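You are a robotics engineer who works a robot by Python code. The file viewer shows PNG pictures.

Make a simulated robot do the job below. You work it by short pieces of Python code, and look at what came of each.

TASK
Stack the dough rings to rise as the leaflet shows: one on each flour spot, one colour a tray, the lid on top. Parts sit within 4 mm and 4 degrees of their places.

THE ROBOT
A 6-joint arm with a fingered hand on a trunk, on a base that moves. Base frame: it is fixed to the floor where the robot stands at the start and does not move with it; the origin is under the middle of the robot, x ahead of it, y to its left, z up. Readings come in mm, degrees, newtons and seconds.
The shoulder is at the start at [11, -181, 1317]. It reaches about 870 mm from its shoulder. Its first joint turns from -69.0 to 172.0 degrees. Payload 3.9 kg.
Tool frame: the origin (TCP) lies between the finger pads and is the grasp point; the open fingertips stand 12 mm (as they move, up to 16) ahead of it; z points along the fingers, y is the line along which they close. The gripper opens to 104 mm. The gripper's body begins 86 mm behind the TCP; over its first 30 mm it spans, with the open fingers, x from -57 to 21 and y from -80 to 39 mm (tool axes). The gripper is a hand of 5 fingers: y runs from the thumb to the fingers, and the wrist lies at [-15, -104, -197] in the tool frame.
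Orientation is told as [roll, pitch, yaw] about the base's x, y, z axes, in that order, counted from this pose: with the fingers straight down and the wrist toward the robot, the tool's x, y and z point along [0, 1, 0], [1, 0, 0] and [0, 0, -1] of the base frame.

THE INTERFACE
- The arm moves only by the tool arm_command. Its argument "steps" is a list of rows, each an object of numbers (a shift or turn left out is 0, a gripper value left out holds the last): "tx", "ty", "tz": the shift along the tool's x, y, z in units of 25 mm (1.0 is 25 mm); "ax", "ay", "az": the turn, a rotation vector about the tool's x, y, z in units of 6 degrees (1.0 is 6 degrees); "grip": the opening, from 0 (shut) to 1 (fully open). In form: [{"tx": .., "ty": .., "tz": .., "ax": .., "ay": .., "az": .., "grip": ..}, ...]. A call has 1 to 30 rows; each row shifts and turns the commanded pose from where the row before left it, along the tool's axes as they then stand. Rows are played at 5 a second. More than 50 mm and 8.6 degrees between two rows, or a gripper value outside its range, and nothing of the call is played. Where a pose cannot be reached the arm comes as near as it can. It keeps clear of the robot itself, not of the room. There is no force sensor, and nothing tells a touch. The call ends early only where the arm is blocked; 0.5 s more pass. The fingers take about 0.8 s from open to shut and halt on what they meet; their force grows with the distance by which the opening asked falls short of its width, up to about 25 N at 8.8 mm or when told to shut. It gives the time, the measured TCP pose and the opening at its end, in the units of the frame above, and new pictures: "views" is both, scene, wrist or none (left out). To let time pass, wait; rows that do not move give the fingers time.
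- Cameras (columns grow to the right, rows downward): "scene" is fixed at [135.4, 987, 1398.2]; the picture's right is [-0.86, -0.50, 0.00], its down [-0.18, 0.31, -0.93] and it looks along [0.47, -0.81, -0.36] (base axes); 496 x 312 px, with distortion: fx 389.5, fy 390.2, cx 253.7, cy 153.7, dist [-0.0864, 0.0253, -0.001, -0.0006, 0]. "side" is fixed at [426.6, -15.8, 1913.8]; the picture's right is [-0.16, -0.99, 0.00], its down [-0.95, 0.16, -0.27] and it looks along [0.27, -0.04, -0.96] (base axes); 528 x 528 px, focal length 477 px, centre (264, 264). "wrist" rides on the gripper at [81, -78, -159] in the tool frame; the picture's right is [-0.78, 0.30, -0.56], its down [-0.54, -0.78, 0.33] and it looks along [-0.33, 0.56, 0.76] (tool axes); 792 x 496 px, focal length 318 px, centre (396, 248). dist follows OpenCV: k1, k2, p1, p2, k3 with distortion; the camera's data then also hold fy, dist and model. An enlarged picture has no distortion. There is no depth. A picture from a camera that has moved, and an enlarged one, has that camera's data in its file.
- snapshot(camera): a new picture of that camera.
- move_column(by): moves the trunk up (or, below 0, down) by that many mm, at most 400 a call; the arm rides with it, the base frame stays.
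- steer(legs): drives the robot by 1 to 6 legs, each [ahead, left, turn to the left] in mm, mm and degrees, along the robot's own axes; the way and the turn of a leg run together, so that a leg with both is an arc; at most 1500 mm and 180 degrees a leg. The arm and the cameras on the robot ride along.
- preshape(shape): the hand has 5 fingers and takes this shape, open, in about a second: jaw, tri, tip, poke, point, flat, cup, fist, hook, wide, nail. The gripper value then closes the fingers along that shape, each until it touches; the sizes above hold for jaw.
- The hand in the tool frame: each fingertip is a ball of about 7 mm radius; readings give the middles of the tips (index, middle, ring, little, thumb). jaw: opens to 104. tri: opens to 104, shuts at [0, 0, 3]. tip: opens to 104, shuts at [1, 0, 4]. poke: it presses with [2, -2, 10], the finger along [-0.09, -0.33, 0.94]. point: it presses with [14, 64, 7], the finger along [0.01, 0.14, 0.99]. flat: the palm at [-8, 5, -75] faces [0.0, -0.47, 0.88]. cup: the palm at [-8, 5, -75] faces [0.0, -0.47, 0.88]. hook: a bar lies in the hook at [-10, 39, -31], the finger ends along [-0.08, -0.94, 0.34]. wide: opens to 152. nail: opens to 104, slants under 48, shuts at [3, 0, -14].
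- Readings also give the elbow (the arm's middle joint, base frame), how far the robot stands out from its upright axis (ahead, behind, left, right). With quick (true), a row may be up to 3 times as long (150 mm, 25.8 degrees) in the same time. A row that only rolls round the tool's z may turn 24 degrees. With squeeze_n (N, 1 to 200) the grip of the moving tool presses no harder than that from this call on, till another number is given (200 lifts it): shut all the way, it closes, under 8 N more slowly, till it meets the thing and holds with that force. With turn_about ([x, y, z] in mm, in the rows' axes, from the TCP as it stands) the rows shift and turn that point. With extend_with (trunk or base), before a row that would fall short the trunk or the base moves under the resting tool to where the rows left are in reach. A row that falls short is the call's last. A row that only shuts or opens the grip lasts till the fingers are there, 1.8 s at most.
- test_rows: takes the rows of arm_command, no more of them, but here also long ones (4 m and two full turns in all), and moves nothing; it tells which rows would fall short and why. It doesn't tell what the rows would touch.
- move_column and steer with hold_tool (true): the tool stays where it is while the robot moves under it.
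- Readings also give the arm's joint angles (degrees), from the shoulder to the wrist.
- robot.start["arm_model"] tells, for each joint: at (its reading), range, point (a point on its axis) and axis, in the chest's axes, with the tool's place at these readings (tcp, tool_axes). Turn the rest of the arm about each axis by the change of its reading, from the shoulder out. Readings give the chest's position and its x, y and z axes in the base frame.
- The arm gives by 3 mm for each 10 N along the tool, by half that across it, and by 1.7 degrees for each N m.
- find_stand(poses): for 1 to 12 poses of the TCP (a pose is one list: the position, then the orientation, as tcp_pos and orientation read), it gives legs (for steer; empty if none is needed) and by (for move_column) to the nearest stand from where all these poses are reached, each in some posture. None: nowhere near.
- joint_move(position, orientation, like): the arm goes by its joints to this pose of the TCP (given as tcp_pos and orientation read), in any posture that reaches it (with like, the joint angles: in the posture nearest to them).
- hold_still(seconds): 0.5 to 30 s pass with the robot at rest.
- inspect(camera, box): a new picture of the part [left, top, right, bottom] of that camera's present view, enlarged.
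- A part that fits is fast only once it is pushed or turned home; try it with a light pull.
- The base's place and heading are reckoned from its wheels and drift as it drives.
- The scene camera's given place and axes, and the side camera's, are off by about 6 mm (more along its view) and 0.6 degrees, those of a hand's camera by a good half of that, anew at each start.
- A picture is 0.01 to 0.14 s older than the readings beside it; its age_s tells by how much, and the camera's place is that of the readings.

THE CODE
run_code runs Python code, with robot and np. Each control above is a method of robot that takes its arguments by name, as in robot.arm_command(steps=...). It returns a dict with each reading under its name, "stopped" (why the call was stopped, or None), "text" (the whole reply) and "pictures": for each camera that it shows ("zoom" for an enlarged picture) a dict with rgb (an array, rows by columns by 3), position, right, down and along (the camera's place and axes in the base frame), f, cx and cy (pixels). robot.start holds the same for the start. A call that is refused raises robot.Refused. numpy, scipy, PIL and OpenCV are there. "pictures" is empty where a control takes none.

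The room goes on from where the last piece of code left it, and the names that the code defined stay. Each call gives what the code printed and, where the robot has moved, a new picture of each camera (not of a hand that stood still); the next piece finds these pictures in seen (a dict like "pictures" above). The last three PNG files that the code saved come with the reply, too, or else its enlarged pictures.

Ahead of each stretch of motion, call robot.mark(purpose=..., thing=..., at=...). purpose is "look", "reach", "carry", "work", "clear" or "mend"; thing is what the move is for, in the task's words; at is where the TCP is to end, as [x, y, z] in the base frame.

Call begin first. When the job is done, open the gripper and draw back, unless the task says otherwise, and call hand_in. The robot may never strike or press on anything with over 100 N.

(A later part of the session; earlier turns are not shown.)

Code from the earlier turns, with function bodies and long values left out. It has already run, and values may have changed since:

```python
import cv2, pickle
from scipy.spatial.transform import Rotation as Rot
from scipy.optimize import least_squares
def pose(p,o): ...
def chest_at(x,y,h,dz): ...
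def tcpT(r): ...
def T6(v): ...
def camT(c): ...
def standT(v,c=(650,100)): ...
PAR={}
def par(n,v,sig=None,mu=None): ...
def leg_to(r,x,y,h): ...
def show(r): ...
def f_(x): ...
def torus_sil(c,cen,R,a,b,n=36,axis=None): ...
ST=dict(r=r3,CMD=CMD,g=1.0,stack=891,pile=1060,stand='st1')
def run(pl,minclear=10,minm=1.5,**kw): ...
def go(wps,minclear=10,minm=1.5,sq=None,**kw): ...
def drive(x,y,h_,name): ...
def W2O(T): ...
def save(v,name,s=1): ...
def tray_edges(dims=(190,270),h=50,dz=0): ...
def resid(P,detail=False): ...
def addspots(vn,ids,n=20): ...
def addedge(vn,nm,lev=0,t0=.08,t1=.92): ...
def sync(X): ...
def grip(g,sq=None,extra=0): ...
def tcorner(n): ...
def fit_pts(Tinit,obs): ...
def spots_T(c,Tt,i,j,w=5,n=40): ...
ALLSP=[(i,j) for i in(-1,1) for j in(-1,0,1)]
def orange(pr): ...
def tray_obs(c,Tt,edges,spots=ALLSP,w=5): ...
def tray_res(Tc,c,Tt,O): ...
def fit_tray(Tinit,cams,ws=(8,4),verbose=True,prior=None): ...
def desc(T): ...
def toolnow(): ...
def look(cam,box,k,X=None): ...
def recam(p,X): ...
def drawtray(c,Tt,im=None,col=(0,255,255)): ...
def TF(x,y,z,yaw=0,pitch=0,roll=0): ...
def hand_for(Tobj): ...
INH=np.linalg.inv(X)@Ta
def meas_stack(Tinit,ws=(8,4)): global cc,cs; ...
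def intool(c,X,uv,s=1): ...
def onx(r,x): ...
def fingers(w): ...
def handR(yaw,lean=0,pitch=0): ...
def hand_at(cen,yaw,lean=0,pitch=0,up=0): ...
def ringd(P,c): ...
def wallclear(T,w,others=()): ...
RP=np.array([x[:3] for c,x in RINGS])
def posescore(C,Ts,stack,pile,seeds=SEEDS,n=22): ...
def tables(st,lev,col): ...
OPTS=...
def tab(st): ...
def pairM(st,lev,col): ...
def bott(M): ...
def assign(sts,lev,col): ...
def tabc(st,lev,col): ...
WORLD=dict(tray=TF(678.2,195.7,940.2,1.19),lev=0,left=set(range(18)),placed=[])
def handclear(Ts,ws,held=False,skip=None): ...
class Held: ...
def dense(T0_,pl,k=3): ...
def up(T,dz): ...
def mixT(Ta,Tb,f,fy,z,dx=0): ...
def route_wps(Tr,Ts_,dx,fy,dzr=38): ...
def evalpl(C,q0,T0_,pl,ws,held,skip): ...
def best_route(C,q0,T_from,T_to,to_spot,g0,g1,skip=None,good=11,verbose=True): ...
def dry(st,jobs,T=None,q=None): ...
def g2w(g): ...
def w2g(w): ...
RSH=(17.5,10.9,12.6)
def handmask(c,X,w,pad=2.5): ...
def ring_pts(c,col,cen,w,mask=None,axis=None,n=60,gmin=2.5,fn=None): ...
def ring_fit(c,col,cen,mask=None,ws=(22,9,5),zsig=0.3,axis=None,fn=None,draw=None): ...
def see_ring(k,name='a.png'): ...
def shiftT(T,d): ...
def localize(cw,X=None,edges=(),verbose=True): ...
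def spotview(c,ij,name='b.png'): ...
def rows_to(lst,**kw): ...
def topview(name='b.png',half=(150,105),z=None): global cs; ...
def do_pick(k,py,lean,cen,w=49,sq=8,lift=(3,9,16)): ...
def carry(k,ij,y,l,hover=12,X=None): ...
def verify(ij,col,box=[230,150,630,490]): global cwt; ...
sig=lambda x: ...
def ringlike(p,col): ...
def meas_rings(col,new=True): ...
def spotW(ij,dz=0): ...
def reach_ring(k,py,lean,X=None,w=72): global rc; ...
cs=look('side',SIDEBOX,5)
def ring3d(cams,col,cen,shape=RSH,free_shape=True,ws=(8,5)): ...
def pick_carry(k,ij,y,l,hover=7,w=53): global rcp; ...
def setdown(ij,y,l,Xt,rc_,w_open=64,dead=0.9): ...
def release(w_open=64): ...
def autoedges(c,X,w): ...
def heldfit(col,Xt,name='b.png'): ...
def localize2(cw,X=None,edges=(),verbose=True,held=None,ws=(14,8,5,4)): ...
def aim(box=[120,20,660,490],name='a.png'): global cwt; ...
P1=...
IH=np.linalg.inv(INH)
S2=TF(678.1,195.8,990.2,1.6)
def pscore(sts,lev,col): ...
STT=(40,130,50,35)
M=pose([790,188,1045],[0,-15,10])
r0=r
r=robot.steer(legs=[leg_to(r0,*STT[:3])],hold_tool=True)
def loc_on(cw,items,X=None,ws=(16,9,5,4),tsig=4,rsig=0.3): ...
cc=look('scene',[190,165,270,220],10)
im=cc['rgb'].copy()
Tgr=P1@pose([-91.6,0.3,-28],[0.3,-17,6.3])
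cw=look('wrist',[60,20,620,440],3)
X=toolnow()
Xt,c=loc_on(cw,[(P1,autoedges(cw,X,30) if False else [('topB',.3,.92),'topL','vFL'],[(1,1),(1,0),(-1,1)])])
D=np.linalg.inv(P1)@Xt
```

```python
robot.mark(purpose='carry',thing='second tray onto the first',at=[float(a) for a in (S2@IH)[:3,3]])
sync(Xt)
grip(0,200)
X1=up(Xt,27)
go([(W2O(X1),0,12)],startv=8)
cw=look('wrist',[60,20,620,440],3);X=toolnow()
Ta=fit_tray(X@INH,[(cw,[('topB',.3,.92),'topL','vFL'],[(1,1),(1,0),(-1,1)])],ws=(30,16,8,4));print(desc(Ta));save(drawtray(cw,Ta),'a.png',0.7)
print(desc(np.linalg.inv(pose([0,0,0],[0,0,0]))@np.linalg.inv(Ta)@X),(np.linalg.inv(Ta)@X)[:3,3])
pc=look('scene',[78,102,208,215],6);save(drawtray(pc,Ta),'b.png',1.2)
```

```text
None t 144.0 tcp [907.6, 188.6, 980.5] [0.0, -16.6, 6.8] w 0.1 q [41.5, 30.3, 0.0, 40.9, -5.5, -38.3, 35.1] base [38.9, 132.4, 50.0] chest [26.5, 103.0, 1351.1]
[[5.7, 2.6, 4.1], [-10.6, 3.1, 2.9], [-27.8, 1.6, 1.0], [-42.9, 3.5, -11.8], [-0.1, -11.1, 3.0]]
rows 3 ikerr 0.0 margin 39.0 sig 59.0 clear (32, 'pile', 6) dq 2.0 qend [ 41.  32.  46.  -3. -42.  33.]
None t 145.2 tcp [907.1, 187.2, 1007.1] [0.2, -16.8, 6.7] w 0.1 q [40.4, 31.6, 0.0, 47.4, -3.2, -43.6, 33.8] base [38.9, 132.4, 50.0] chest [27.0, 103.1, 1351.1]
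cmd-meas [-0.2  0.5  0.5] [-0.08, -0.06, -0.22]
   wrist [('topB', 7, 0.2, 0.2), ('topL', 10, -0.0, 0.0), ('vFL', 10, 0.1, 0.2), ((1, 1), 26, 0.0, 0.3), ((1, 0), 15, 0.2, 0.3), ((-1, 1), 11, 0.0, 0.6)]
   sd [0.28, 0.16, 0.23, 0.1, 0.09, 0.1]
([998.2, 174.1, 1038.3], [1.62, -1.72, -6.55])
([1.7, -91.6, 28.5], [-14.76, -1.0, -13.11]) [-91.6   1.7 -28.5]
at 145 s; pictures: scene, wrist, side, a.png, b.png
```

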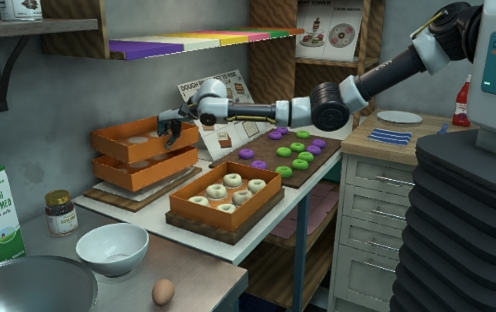

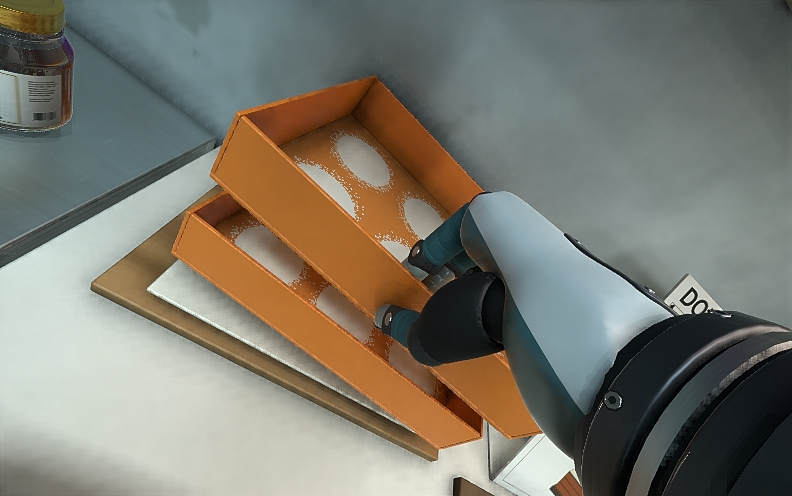

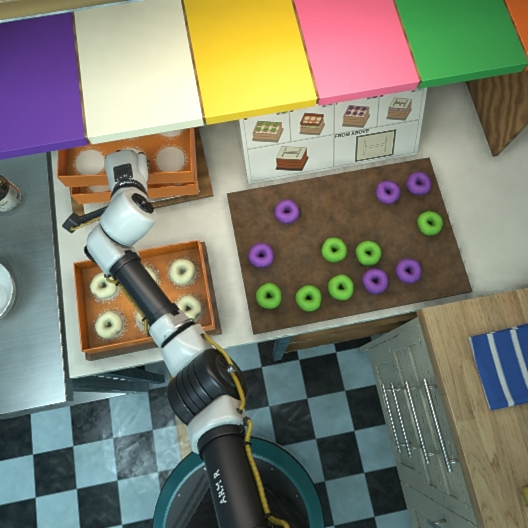

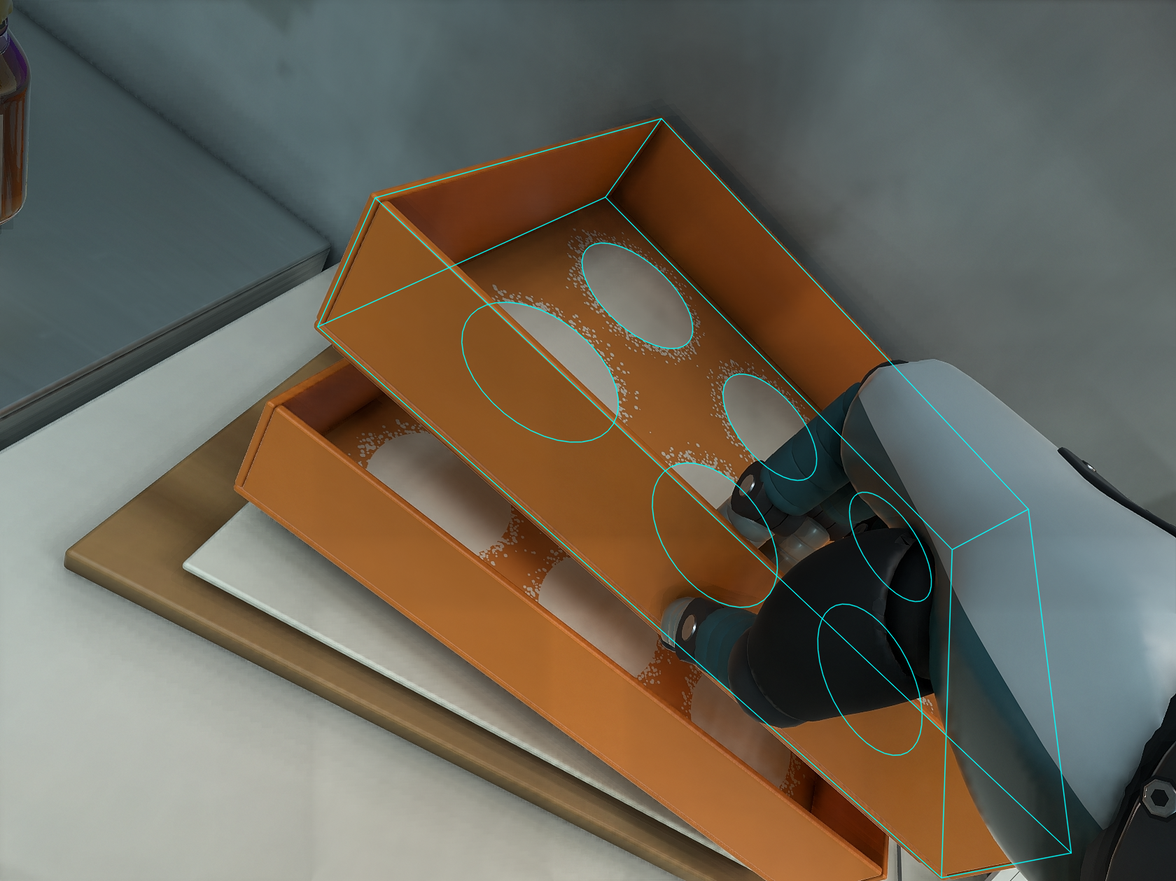

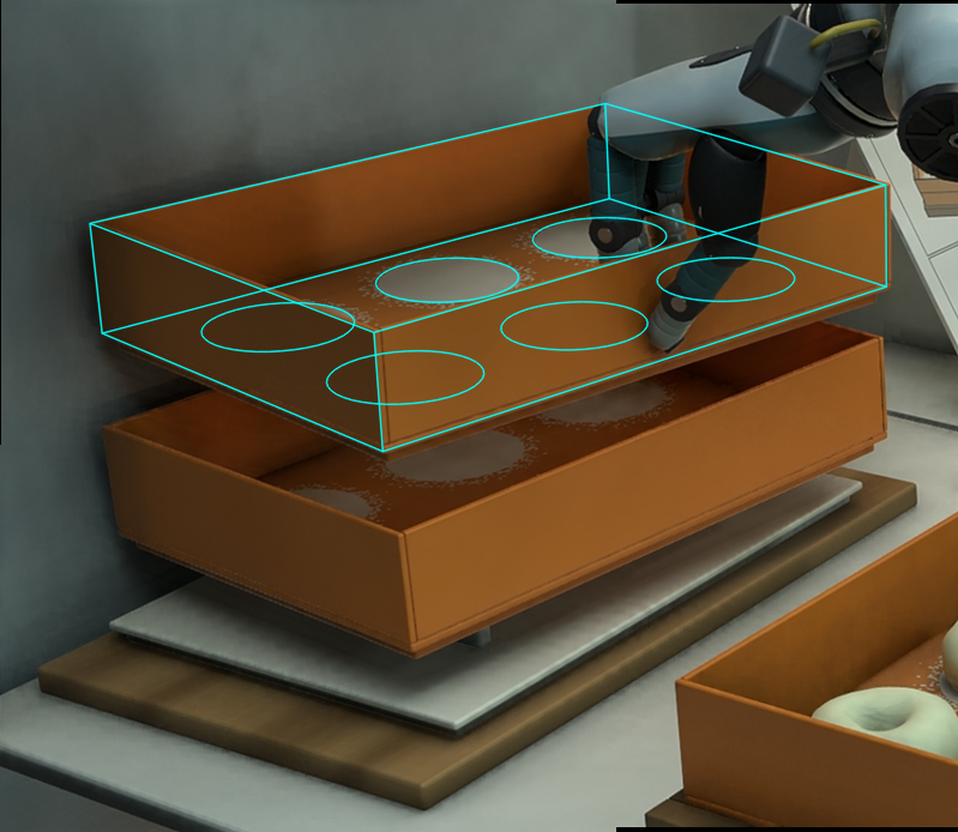

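```python
INH=np.linalg.inv(X)@Ta
ST['CMD']=W2O(X)
S2=TF(678.1,195.8,990.2,1.55)
go([(hand_for(TF(790,190,1036,0.5)),0,30),(hand_for(TF(678.1,196.5,1008,2.3)),0,24)],blend=50,va=4,startv=8,endv=6)
cw=look('wrist',[60,20,620,440],3);X=toolnow()
Ta=fit_tray(X@INH,[(cw,[('topB',.3,.92),'topL','vFL'],[(1,1),(1,0),(-1,1)])],ws=(20,12,8,4));print('wrist',desc(Ta))
SIDEBOX=[55,220,228,368];SCENEBOX=[155,122,300,250]
Tb=meas_stack(Ta,ws=(12,8,4));save(drawtray(cs,Tb),'a.png',1.2);save(drawtray(cc,Tb),'b.png',1.4)
```

```text
rows 14 ikerr 0.0 margin 18.0 sig 71.0 clear (51, 'pile', 6) dq 11.0 qend [-12.  20. 122. -16. -71.  45.]
None t 148.5 tcp [583.8, 191.4, 980.1] [-1.3, -14.9, 15.8] w 0.1 q [-11.7, 19.0, 0.0, 122.1, -17.3, -71.3, 44.6] base [38.9, 132.4, 50.0] chest [25.2, 102.5, 1351.4]
cmd-meas [ 1.4  2.3 -0.6] [0.14, 0.28, -0.06]
   wrist [('topB', 8, 0.1, 0.2), ('topL', 10, -0.2, 0.2), ('vFL', 10, 0.2, 0.2), ((1, 1), 24, -0.1, 0.4), ((1, 0), 13, 0.2, 0.2), ((-1, 1), 11, 0.2, 0.7)]
   sd [0.31, 0.17, 0.24, 0.1, 0.1, 0.1]
wrist ([676.4, 196.2, 1009.0], [0.17, -0.44, 3.4])
   side [('topL', 8, -0.6, 0.6), ('topB', 10, -0.5, 0.5), ((-1, -1), 15, 0.3, 0.5), ((-1, 0), 11, 0.4, 0.5), ((-1, 1), 18, -0.5, 0.6), ((1, -1), 20, -0.3, 0.5), ((1, 0), 16, 0.0, 0.2), ((1, 1), 12, -0.2, 0.2)]
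   scene [('topB', 9, -0.1, 0.4), ('topR', 7, 0.7, 0.7), ('vBL', 10, -0.7, 0.7), ((-1, 0), 11, -0.0, 0.2), ((1, -1), 27, -0.0, 0.2), ((1, 0), 21, -0.1, 0.2)]
   sd [0.13, 0.13, 0.12, 0.1, 0.13, 0.05]
fixed ([676.2, 196.5, 1008.2], [0.07, -0.45, 3.61])
at 149 s; pictures: scene, wrist, side, a.png, b.png
```

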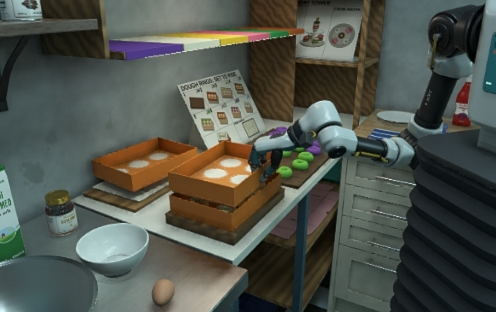

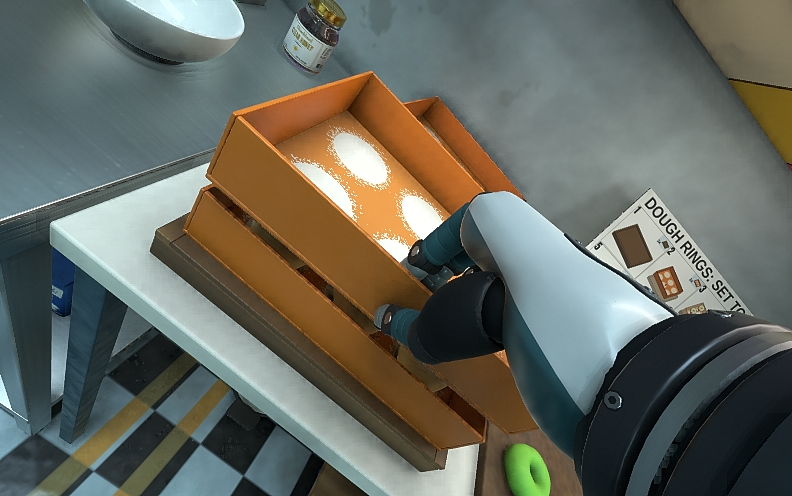

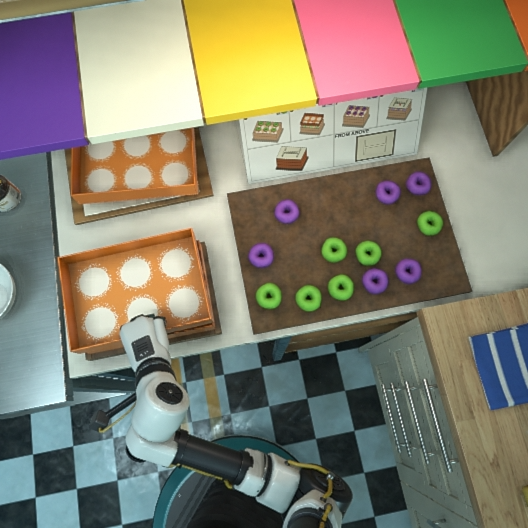

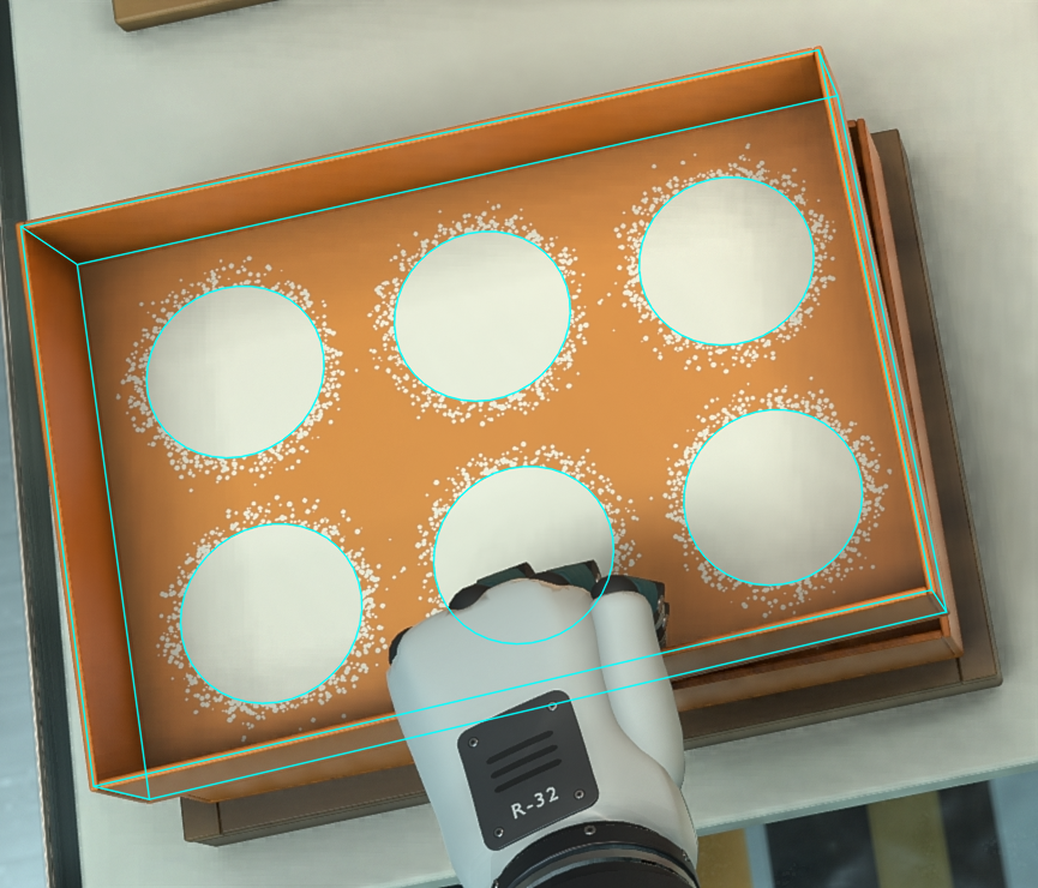

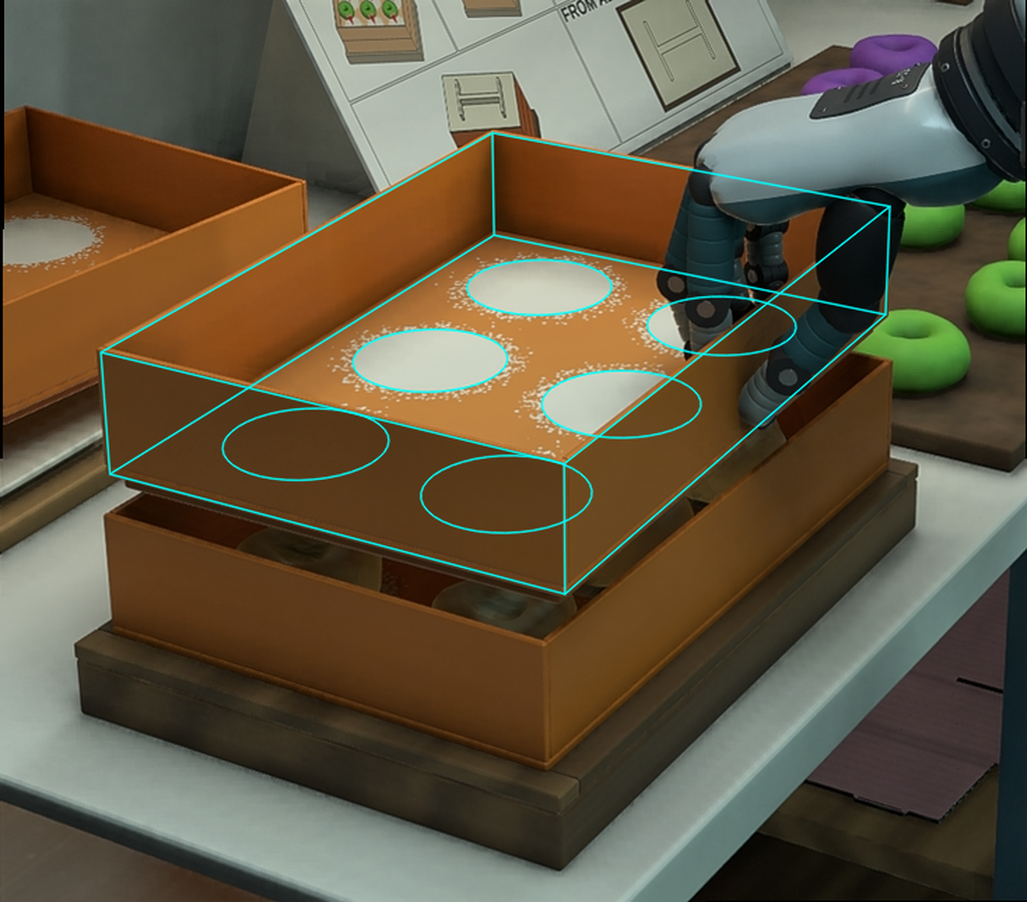

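```python
INH=np.linalg.inv(X)@Ta;sync(Tb@np.linalg.inv(INH))
S2=TF(678.15,195.65,990.2,1.45)
go([(hand_for(up(S2,9.5)),0,6)],va=1.2,startv=6,endv=4)
def tray_now(z0=None):
    global cw,X,Ta,Tb
    cw=look('wrist',[60,20,620,440],3);X=toolnow()
    Ta=fit_tray(X@INH,[(cw,[('topB',.3,.92),'topL','vFL'],[(1,1),(1,0),(-1,1)])],ws=(20,12,8,4),verbose=False);print('wrist',desc(Ta))
    Tb=meas_stack(Ta,ws=(12,8,4));return Tb
tray_now();save(drawtray(cc,Tb),'b.png',1.4)
```

```text
rows 13 ikerr 0.0 margin 16.0 sig 73.0 clear (85, 'stack', 6) dq 1.0 qend [-11.  18. 120. -19. -71.  45.]
None t 151.9 tcp [586.5, 196.8, 970.4] [-0.9, -14.5, 13.4] w 0.1 q [-10.0, 16.6, 0.0, 119.4, -19.4, -71.1, 45.0] base [38.9, 132.4, 50.0] chest [25.4, 102.5, 1351.4]
cmd-meas [-1.2 -3.   1.1] [0.05, -0.36, -0.45]
wrist ([679.4, 197.9, 998.6], [-0.1, 0.01, 1.2])
   side [('topL', 10, -0.6, 0.6), ('topB', 10, -0.6, 0.6), ((-1, -1), 15, 0.2, 0.5), ((-1, 0), 12, 0.3, 0.5), ((-1, 1), 18, -0.6, 0.6), ((1, -1), 19, -0.4, 0.5), ((1, 0), 17, -0.0, 0.2), ((1, 1), 15, -0.1, 0.1)]
   scene [('topB', 6, 2.3, 2.3), ('topR', 8, 0.4, 0.7), ('vBL', 10, -0.4, 0.4), ((-1, -1), 5, 0.3, 0.4), ((-1, 0), 9, -0.1, 0.2), ((1, -1), 26, -0.1, 0.2), ((1, 0), 20, -0.0, 0.2)]
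   sd [0.14, 0.12, 0.13, 0.1, 0.14, 0.05]
fixed ([680.3, 197.6, 998.1], [0.13, 0.24, 1.49])
at 152 s; pictures: scene, wrist, side, b.png
```

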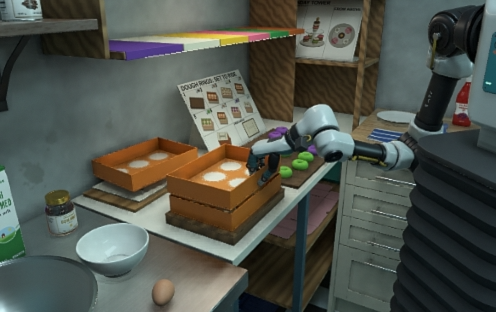

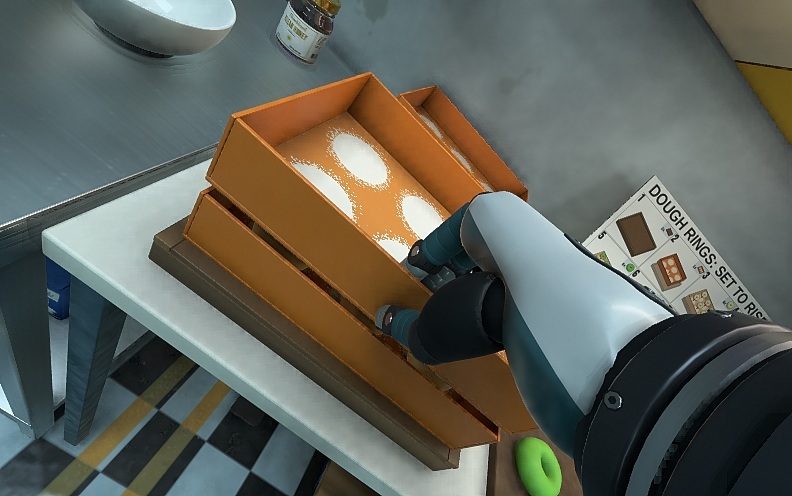

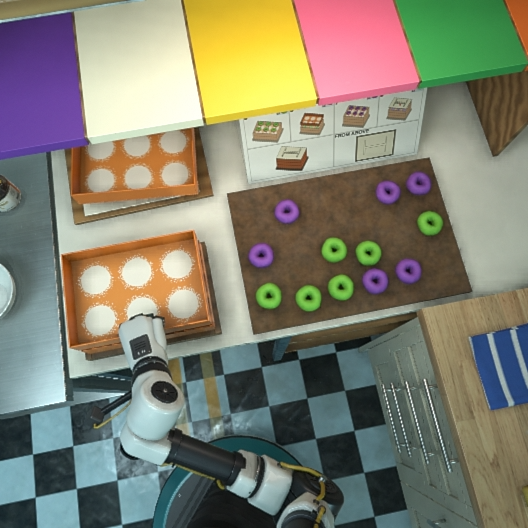

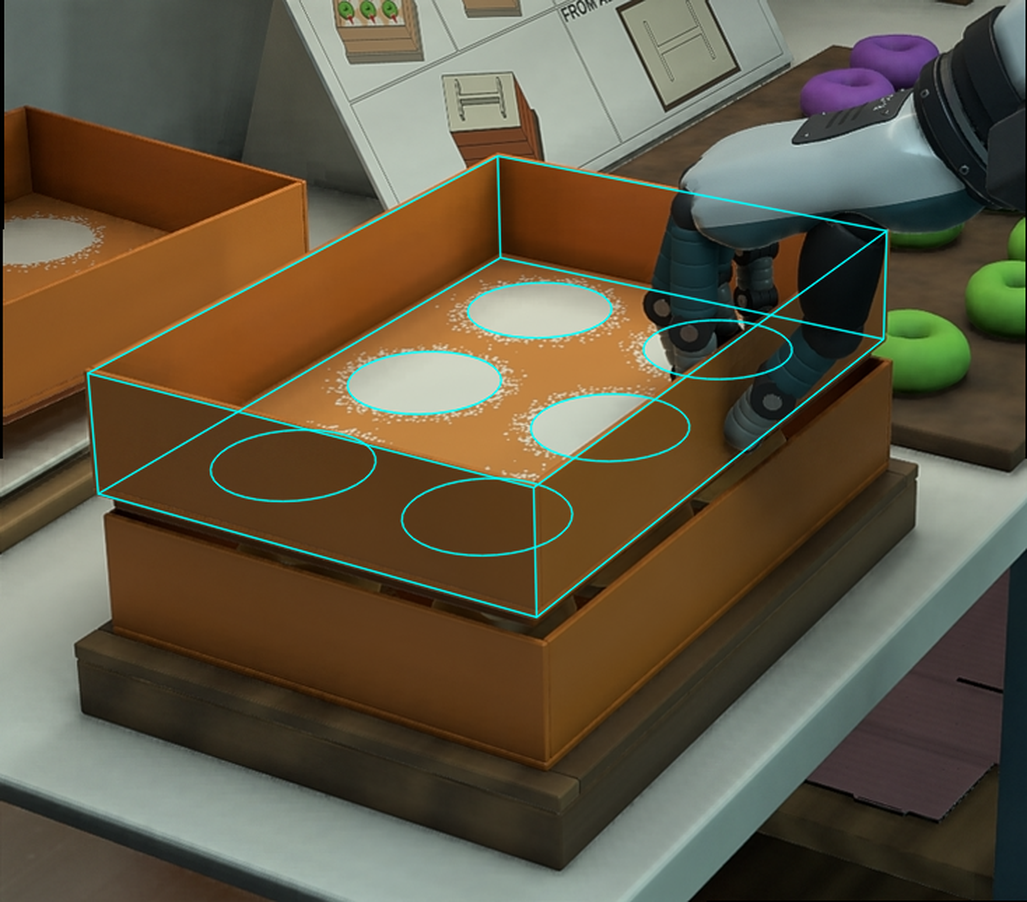

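```python
def nudge(dT_room_from,dT_room_to,n=2,hold=1,g=0):
    """move the commanded pose by the rigid motion that takes one object pose to another"""
    S=standT(PAR[ST['stand']]);G=np.linalg.inv(S)@dT_room_to@np.linalg.inv(dT_room_from)@S;A=ST['CMD'];B=G@A
    pl=[]
    for k in range(1,n+1):
        T=np.eye(4);f=k/n;T[:3,:3]=A[:3,:3]@Rot.from_rotvec(Rot.from_matrix(A[:3,:3].T@B[:3,:3]).as_rotvec()*f).as_matrix();T[:3,3]=A[:3,3]*(1-f)+B[:3,3]*f;pl.append((T,g))
    return run(pl+[pl[-1]]*hold)
Tm=TF(680.0,197.7,998.2,1.42,0.15,0.05)
nudge(Tm,up(S2,7.8))
tray_now();save(drawtray(cc,Tb),'b.png',1.4)
```

```text
rows 3 ikerr 0.0 margin 16.0 sig 77.0 clear (84, 'stack', 6) dq 1.0 qend [-11.  18. 120. -19. -71.  46.]
None t 152.6 tcp [585.9, 196.4, 971.7] [-0.8, -14.6, 13.4] w 0.1 q [-10.4, 16.6, 0.0, 119.7, -19.5, -71.1, 45.2] base [38.9, 132.4, 50.0] chest [25.3, 102.4, 1351.4]
cmd-meas [-2.4 -4.7 -0.6] [0.02, -0.53, -0.5]
wrist ([678.8, 197.5, 1000.0], [-0.4, -0.0, 1.23])
   side [('topL', 10, -0.5, 0.5), ('topB', 10, -0.4, 0.4), ((-1, -1), 15, 0.3, 0.5), ((-1, 0), 12, 0.3, 0.4), ((-1, 1), 17, -0.6, 0.6), ((1, -1), 20, -0.3, 0.5), ((1, 0), 18, -0.0, 0.2), ((1, 1), 13, -0.2, 0.2)]
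   scene [('topB', 9, 2.0, 2.0), ('topR', 8, 0.3, 0.4), ('vBL', 9, -0.6, 0.6), ((-1, 0), 9, 0.0, 0.2), ((1, -1), 27, -0.2, 0.2), ((1, 0), 20, -0.1, 0.2)]
   sd [0.14, 0.13, 0.13, 0.1, 0.15, 0.06]
fixed ([678.7, 196.5, 998.8], [-0.56, 0.08, 1.44])
at 153 s; pictures: scene, wrist, side, b.png
```

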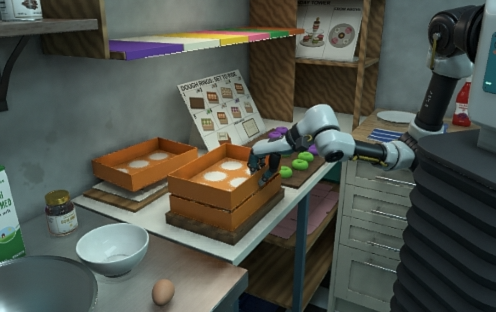

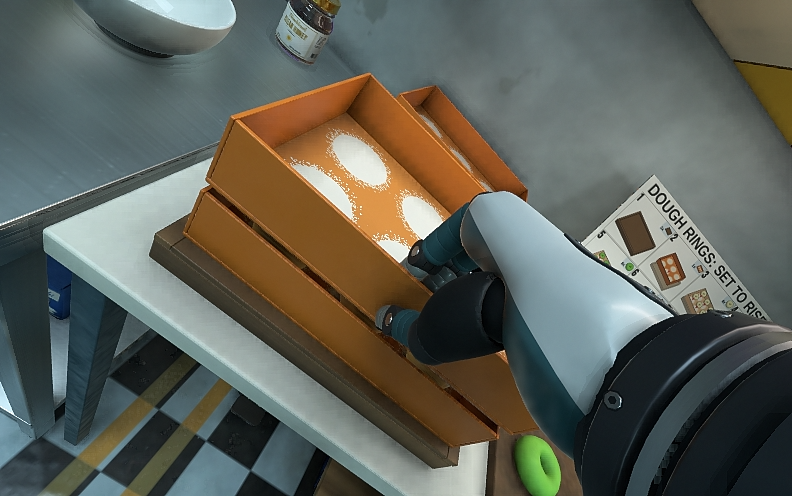

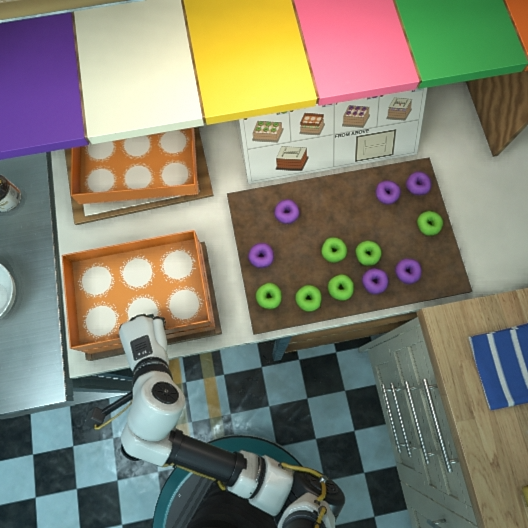

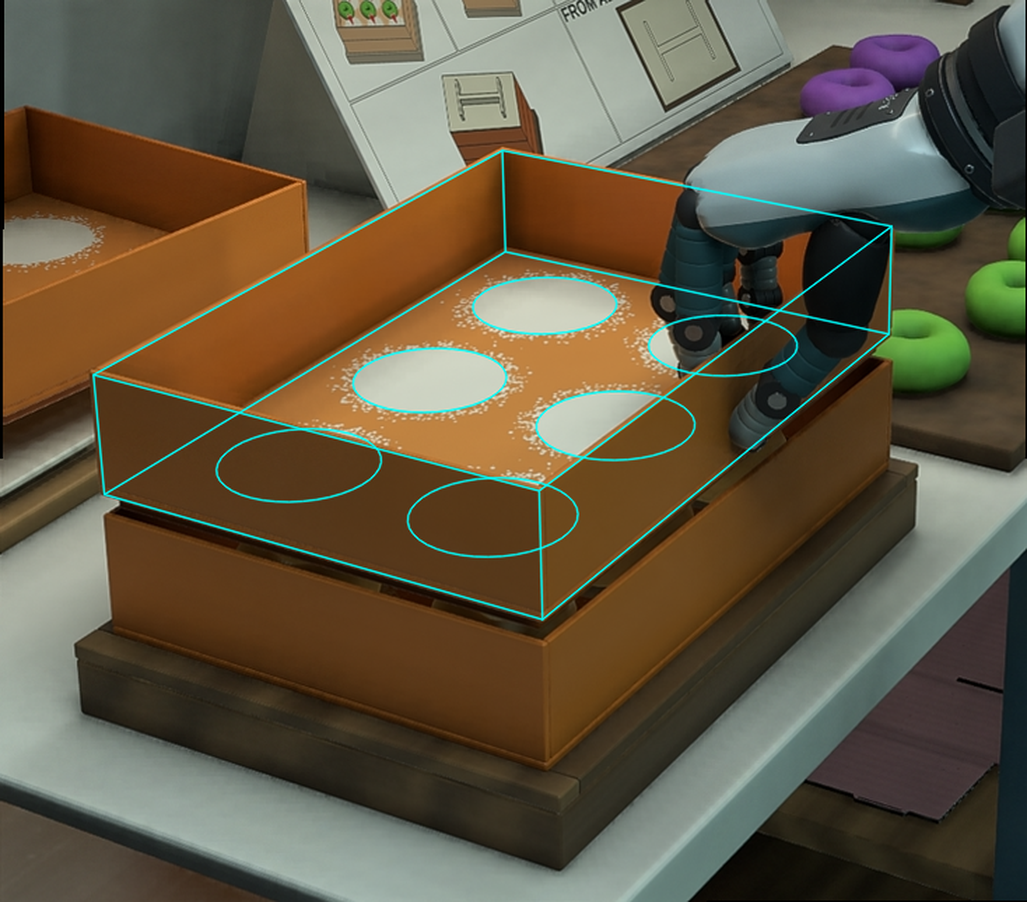

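```python
Tm=TF(678.7,196.5,998.8,1.44,0.08,-0.5)
nudge(Tm,TF(678.6,196.25,989.9,1.44,0.05,-0.15),n=4,hold=1)
tray_now();save(drawtray(cc,Tb),'b.png',1.4)
```

```text
rows 5 ikerr 0.0 margin 15.0 sig 78.0 clear (75, 'stack', 6) dq 1.0 qend [-12.  17. 119. -20. -69.  47.]
None t 153.8 tcp [584.6, 194.4, 960.8] [-0.8, -14.7, 13.5] w 0.1 q [-11.1, 16.3, 0.0, 118.5, -20.1, -69.3, 45.9] base [39.0, 132.4, 50.0] chest [25.0, 102.3, 1351.5]
cmd-meas [-1.2 -2.8  1.3] [0.02, -0.23, -0.32]
wrist ([677.4, 196.2, 989.4], [0.05, -0.11, 1.73])
   side [('topL', 10, -0.5, 0.5), ('topB', 10, -0.5, 0.5), ((-1, -1), 15, 0.2, 0.4), ((-1, 0), 12, 0.3, 0.5), ((-1, 1), 20, -0.5, 0.6), ((1, -1), 20, -0.3, 0.4), ((1, 0), 16, 0.1, 0.3), ((1, 1), 13, -0.4, 0.4)]
   scene [('topB', 8, -0.3, 0.3), ('topR', 5, 1.5, 1.5), ('vBL', 10, -0.7, 0.7), ((-1, -1), 5, 0.0, 0.4), ((-1, 0), 9, -0.2, 0.2), ((1, -1), 25, -0.2, 0.4), ((1, 0), 18, -0.0, 0.2)]
   sd [0.13, 0.13, 0.13, 0.1, 0.14, 0.06]
fixed ([677.9, 195.9, 990.1], [0.04, -0.14, 1.84])
at 154 s; pictures: scene, wrist, side, b.png
```

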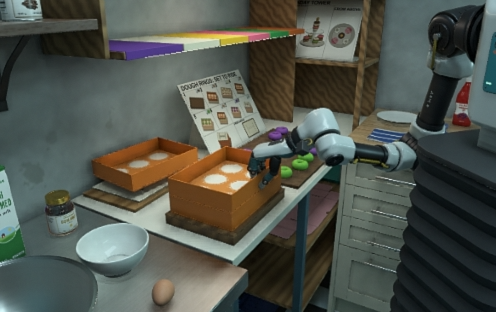

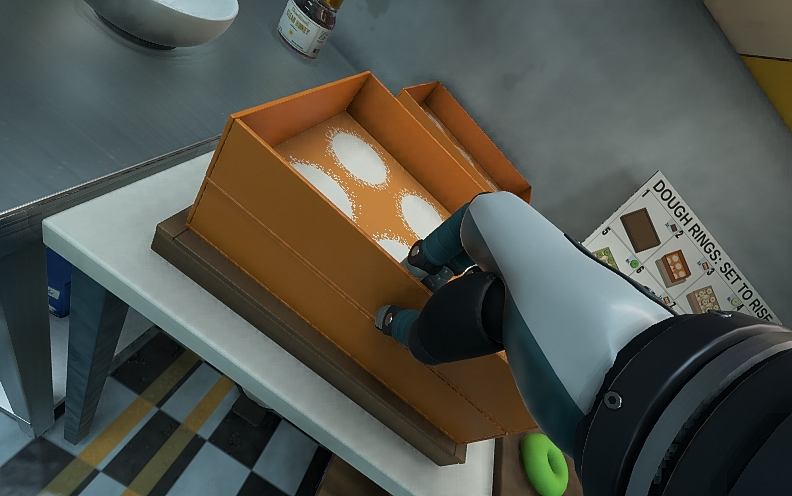

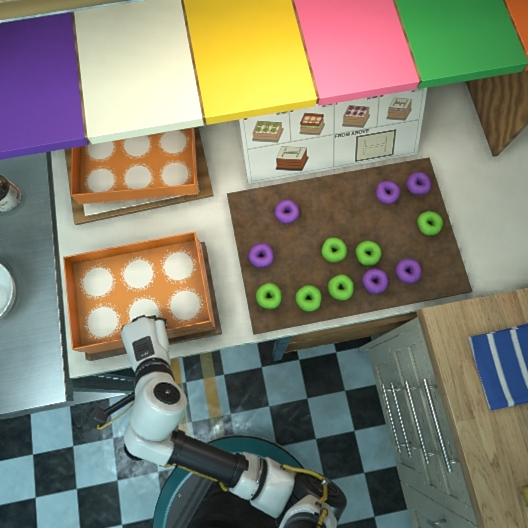

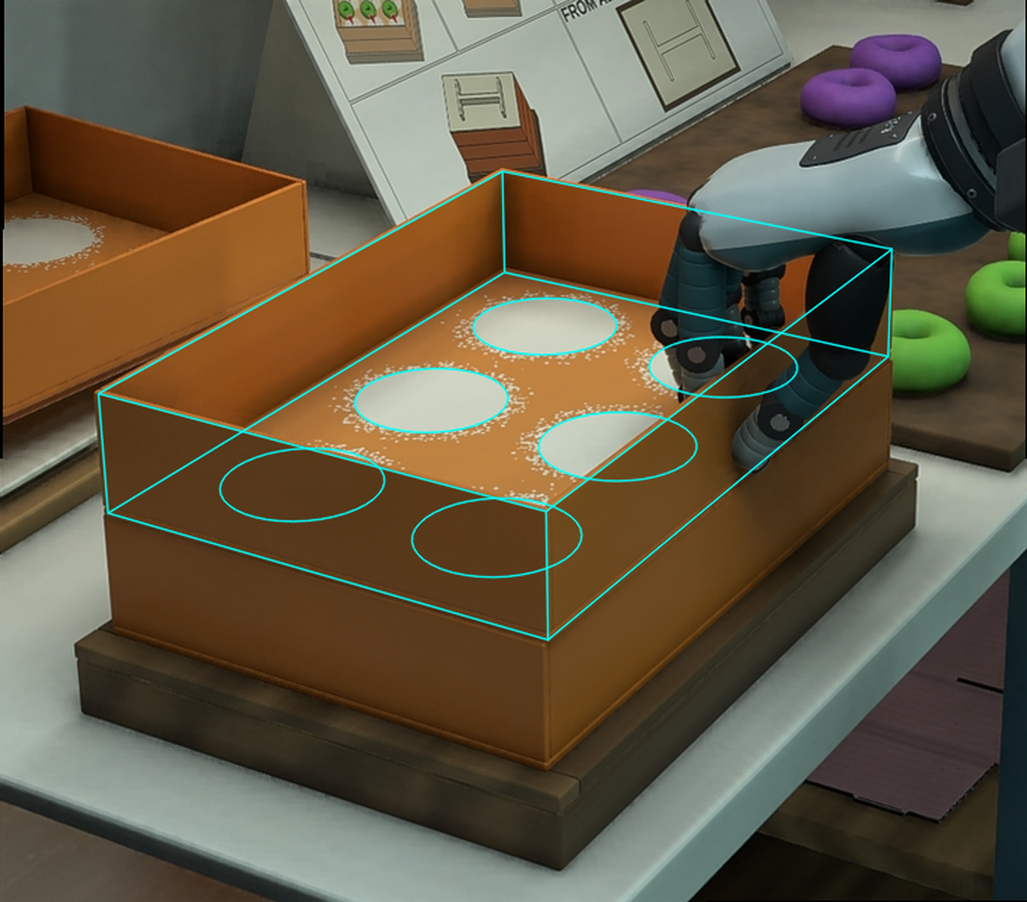

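```python
WORLD.update(tray=TF(677.9,195.9,990.2,1.8),lev=1,placed=[]);ST['stack']=991;ST['pile']=960
def pickopts(C,k,l,ys=np.arange(-95,16,5)):
    Ts=[hand_at(RP[k],y,l) for y in ys];sd=np.array([[0,40,0,80,10,-60,70.],[0,50,0,60,20,-70,110.]])
    s=np.minimum(posescore(C,Ts,ST['stack'],ST['pile'],seeds=sd)[0],posescore(C,[up(T,38) for T in Ts],ST['stack'],ST['pile'],seeds=sd)[0])
    hc=handclear(Ts,[72]*len(Ts),False,k);return ys,s,hc
GS=(50,55,41.5,35);C=chest_at(*GS)
print('   ',np.arange(-95,16,5))
for k in (12,13,14,8,9,11):
    for l in (0,-18,12):
        ys,s,hc=pickopts(C,k,l);print(k,l,' '.join('%d:%d/%d'%(y,a,min(b,30)) for y,a,b in zip(ys,s,hc) if a>4 and b>2))
for ij,y,l in OPTS:
    T=hand_at(spotW(ij),y,l);print(ij,y,l,posescore(C,[T,up(T,60)],991,960)[0].round())
```

```text
[-95 -90 -85 -80 -75 -70 -65 -60 -55 -50 -45 -40 -35 -30 -25 -20 -15 -10  -5   0   5  10  15]
12 0 -65:6/13 -60:8/16 -55:11/20 -50:13/25 -45:16/26 -40:19/23 -35:22/21 -30:25/18 -25:26/16 -20:27/15 -15:28/14 -10:28/13 -5:28/10 0:26/8 5:23/7 10:19/6 15:15/7
12 -18 0:4/8 5:8/8 10:14/8 15:22/9
12 12 -75:8/3 -70:11/6 -65:14/10 -60:17/14 -55:20/17 -50:23/17 -45:25/17 -40:25/17 -35:25/19 -30:25/18 -25:25/16 -20:25/15 -15:22/14 -10:18/13 -5:13/10 0:8/7
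13 0 -45:18/2 -40:14/6 -35:8/10
13 -18 -45:8/4 -40:10/7 -35:13/11 -30:17/14 -25:20/18 -20:24/22 -15:24/26 -10:21/30 -5:17/30 0:11/30
13 12 
14 0 
14 -18 -55:11/3 -50:14/6 -45:18/9 -40:17/12 -35:14/11 -30:8/9
14 12 
8 0 -70:22/3 -65:25/6 -60:28/10 -55:28/14 -50:26/18 -45:23/21 -40:20/22 -35:17/20 -30:12/17 -25:4/15
8 -18 -75:14/2 -70:17/5 -65:18/8 -60:19/11 -55:21/15 -50:22/19 -45:25/23 -40:27/24 -35:28/21 -30:28/18 -25:28/15 -20:28/13 -15:27/11 -10:24/10 -5:20/9 0:16/8 5:10/8
8 12 -65:24/4 -60:21/9 -55:17/11 -50:11/11
9 0 -85:21/3 -80:20/6 -75:18/9 -70:15/12 -65:11/16 -60:5/19
9 -18 -85:4/2 -80:12/4 -75:18/6 -70:19/9 -65:21/12 -60:23/16 -55:25/18 -50:24/14 -45:23/10 -40:20/7 -35:17/3
9 12 -85:14/4 -80:8/7
11 0 -40:4/28 -35:4/25
11 -18 -25:4/19 -20:8/18 -15:9/18 -10:9/15 -5:8/13 0:7/12 5:5/12 10:4/13
11 12 -80:5/30 -75:9/30 -70:11/30 -65:11/30 -60:10/30 -55:9/30 -50:8/30 -45:7/30 -40:4/28
(-1, -1) 42 0 [16. 31.]
(-1, -1) -32 -18 [12.  5.]
(-1, 0) -41 0 [6. 7.]
(-1, 0) 43 0 [16. 21.]
(-1, 1) -41 0 [4. 4.]
(-1, 1) 38 12 [12. 16.]
(1, -1) 54 -18 [16. 34.]
(1, 0) -50 0 [16. 17.]
(1, 1) -47 12 [12. 12.]
at 154 s; pictures: none, as the robot has not moved
```

```python
JOBS=[(12,-20,(-1,1),38,12),(14,-42,(1,-1),54,-18),(13,-42,(-1,-1),42,0),(8,-42,(-1,0),43,0),(9,-73,(1,0),-50,0),(11,-65,(1,1),-47,12)]
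sv=dry(GS,JOBS);WORLD['left'],WORLD['placed']=sv
for p,o in [([590,150,1030],[0,-10,8]),([610,130,1030],[4,-8,4]),([620,110,1030],[6,-6,0])]:
    M=pose(p,o);B0=chest_at(39,132.4,50,35);B1=chest_at(*GS);M2=B1@np.linalg.inv(B0)@M
    print(p,posescore(B0,[M],991,960)[0].round(),M2[:3,3].round(),posescore(B1,[M2],991,960)[0].round())
```

```text
12 (-1, 1) pick score [25.] finger clear [15.5 17.3]
  route 15.0 (0, np.float64(0.25), {'m': 15, 'sg': 40, 'c': 31, 'hc': np.float64(7.8), 'dq': 14, 'n': 14})
14 (1, -1) pick score [24.] finger clear [10.9 15.4]
  route 8.6 (0, np.float64(0.46), {'m': 13, 'sg': 38, 'c': 34, 'hc': np.float64(3.9), 'dq': 9, 'n': 17})
  route 19.9 (0, np.float64(0.68), {'m': 21, 'sg': 42, 'c': 36, 'hc': np.float64(9.0), 'dq': 9, 'n': 18})
13 (-1, -1) pick score [29.] finger clear [38.2 41.4]
  route 8.8 (0, np.float64(0.36), {'m': 21, 'sg': 39, 'c': 40, 'hc': np.float64(4.0), 'dq': 14, 'n': 17})
  route 13.6 (0, np.float64(0.6), {'m': 22, 'sg': 30, 'c': 36, 'hc': np.float64(8.4), 'dq': 11, 'n': 16})
8 (-1, 0) pick score [29.] finger clear [22.3 26. ]
  route 8.7 (0, np.float64(0.41), {'m': 23, 'sg': 39, 'c': 40, 'hc': np.float64(4.0), 'dq': 10, 'n': 17})
  route 17.0 (0, np.float64(0.55), {'m': 19, 'sg': 35, 'c': 36, 'hc': np.float64(8.8), 'dq': 12, 'n': 16})
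9 (1, 0) pick score [28.] finger clear [27.3 32.3]
  route 9.0 (30, np.float64(0.62), {'m': 19, 'sg': 31, 'c': 40, 'hc': np.float64(4.1), 'dq': 10, 'n': 19})
  route 12.4 (60, np.float64(0.62), {'m': 12, 'sg': 40, 'c': 36, 'hc': np.float64(9.2), 'dq': 9, 'n': 17})
11 (1, 1) pick score [12.] finger clear [45.9 46.9]
  route 9.2 (95, np.float64(0.71), {'m': 18, 'sg': 28, 'c': 40, 'hc': np.float64(4.2), 'dq': 10, 'n': 20})
  route 11.3 (95, 0.0, {'m': 12, 'sg': 27, 'c': 31, 'hc': np.float64(9.3), 'dq': 10, 'n': 23})
[590, 150, 1030] [13.] [ 598.   -9. 1030.] [13.]
[610, 130, 1030] [-20.] [ 614.  -32. 1030.] [-20.]
[620, 110, 1030] [-20.] [ 621.  -53. 1030.] [-20.]
at 154 s; pictures: none, as the robot has not moved
```

```python
X=Tb@np.linalg.inv(INH)
robot.mark(purpose='clear',thing='second tray',at=[600.,160.,1030.])
grip(0.28)
sync(X)
go([(W2O(up(X,56)),0.3,24),(W2O(pose([594,160,1030],[0,-11,10])),0.5)],blend=14,startv=10)
Tp=hand_at(RP[12],-20,12);robot.mark(purpose='reach',thing='green dough ring',at=[float(a) for a in Tp[:3,3]])
r=robot.preshape(shape='tri');ST.update(r=r,g=1.0)
drive(*GS[:3],'st6');ST['CMD']=tcpT(ST['r'])
Tb=meas_stack(WORLD['tray']);save(drawtray(cs,Tb),'a.png',1.2);save(drawtray(cc,Tb),'b.png',1.2)
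```

```text
None t 155.1 tcp [585.4, 194.1, 961.5] [-0.9, -14.9, 13.6] w 30.3 q [-11.2, 16.2, 0.0, 118.3, -20.5, -68.9, 46.0] base [38.9, 132.4, 50.0] chest [25.1, 102.4, 1351.4]
[[6.1, 22.8, 3.2], [-10.6, 21.7, 3.8], [-28.1, 21.9, 1.2], [-43.6, 24.6, -12.7], [-0.3, -22.0, 2.2]]
rows 5 ikerr 0.0 margin 14.0 sig 39.0 clear (39, 'stack', 6) dq 8.0 qend [-13.  37. 130.  -4. -85.  59.]
None t 156.8 tcp [591.8, 160.0, 1029.8] [0.5, -11.2, 9.6] w 50.2 q [-12.5, 35.0, 0.0, 130.2, -5.3, -85.4, 57.6] base [38.9, 132.4, 50.0] chest [25.3, 102.5, 1351.4]
cmd-meas [ 1.  -0.8  0.2] [0.2, -0.39, -0.58]
None t 159.7 tcp [600.7, 0.5, 1029.9] [0.4, -11.3, 1.1] w 97.8 q [-12.5, 35.1, 0.0, 130.2, -5.3, -85.4, 57.6] base [49.7, 54.5, 41.5] chest [30.9, 27.7, 1350.9]
cmd-meas [ 0.8 -1.4  0.1]
   side [('topL', 10, -0.5, 0.5), ('topB', 10, -0.6, 0.6), ((-1, -1), 15, 0.2, 0.5), ((-1, 0), 17, 0.2, 0.4), ((-1, 1), 20, -0.6, 0.6), ((1, -1), 20, -0.3, 0.4), ((1, 0), 17, 0.0, 0.3), ((1, 1), 13, -0.2, 0.3)]
   scene [('topB', 10, -0.3, 0.3), ('topR', 7, -0.2, 0.2), ('vBL', 10, -0.7, 0.7), ((-1, -1), 9, -0.2, 0.3), ((-1, 0), 8, -0.1, 0.2), ((1, -1), 27, -0.2, 0.3), ((1, 0), 18, 0.0, 0.3)]
   sd [0.12, 0.12, 0.13, 0.09, 0.13, 0.05]
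fixed ([676.9, 195.2, 990.2], [-0.03, -0.13, 1.55])
at 162 s; pictures: scene, wrist, side, a.png, b.png
```

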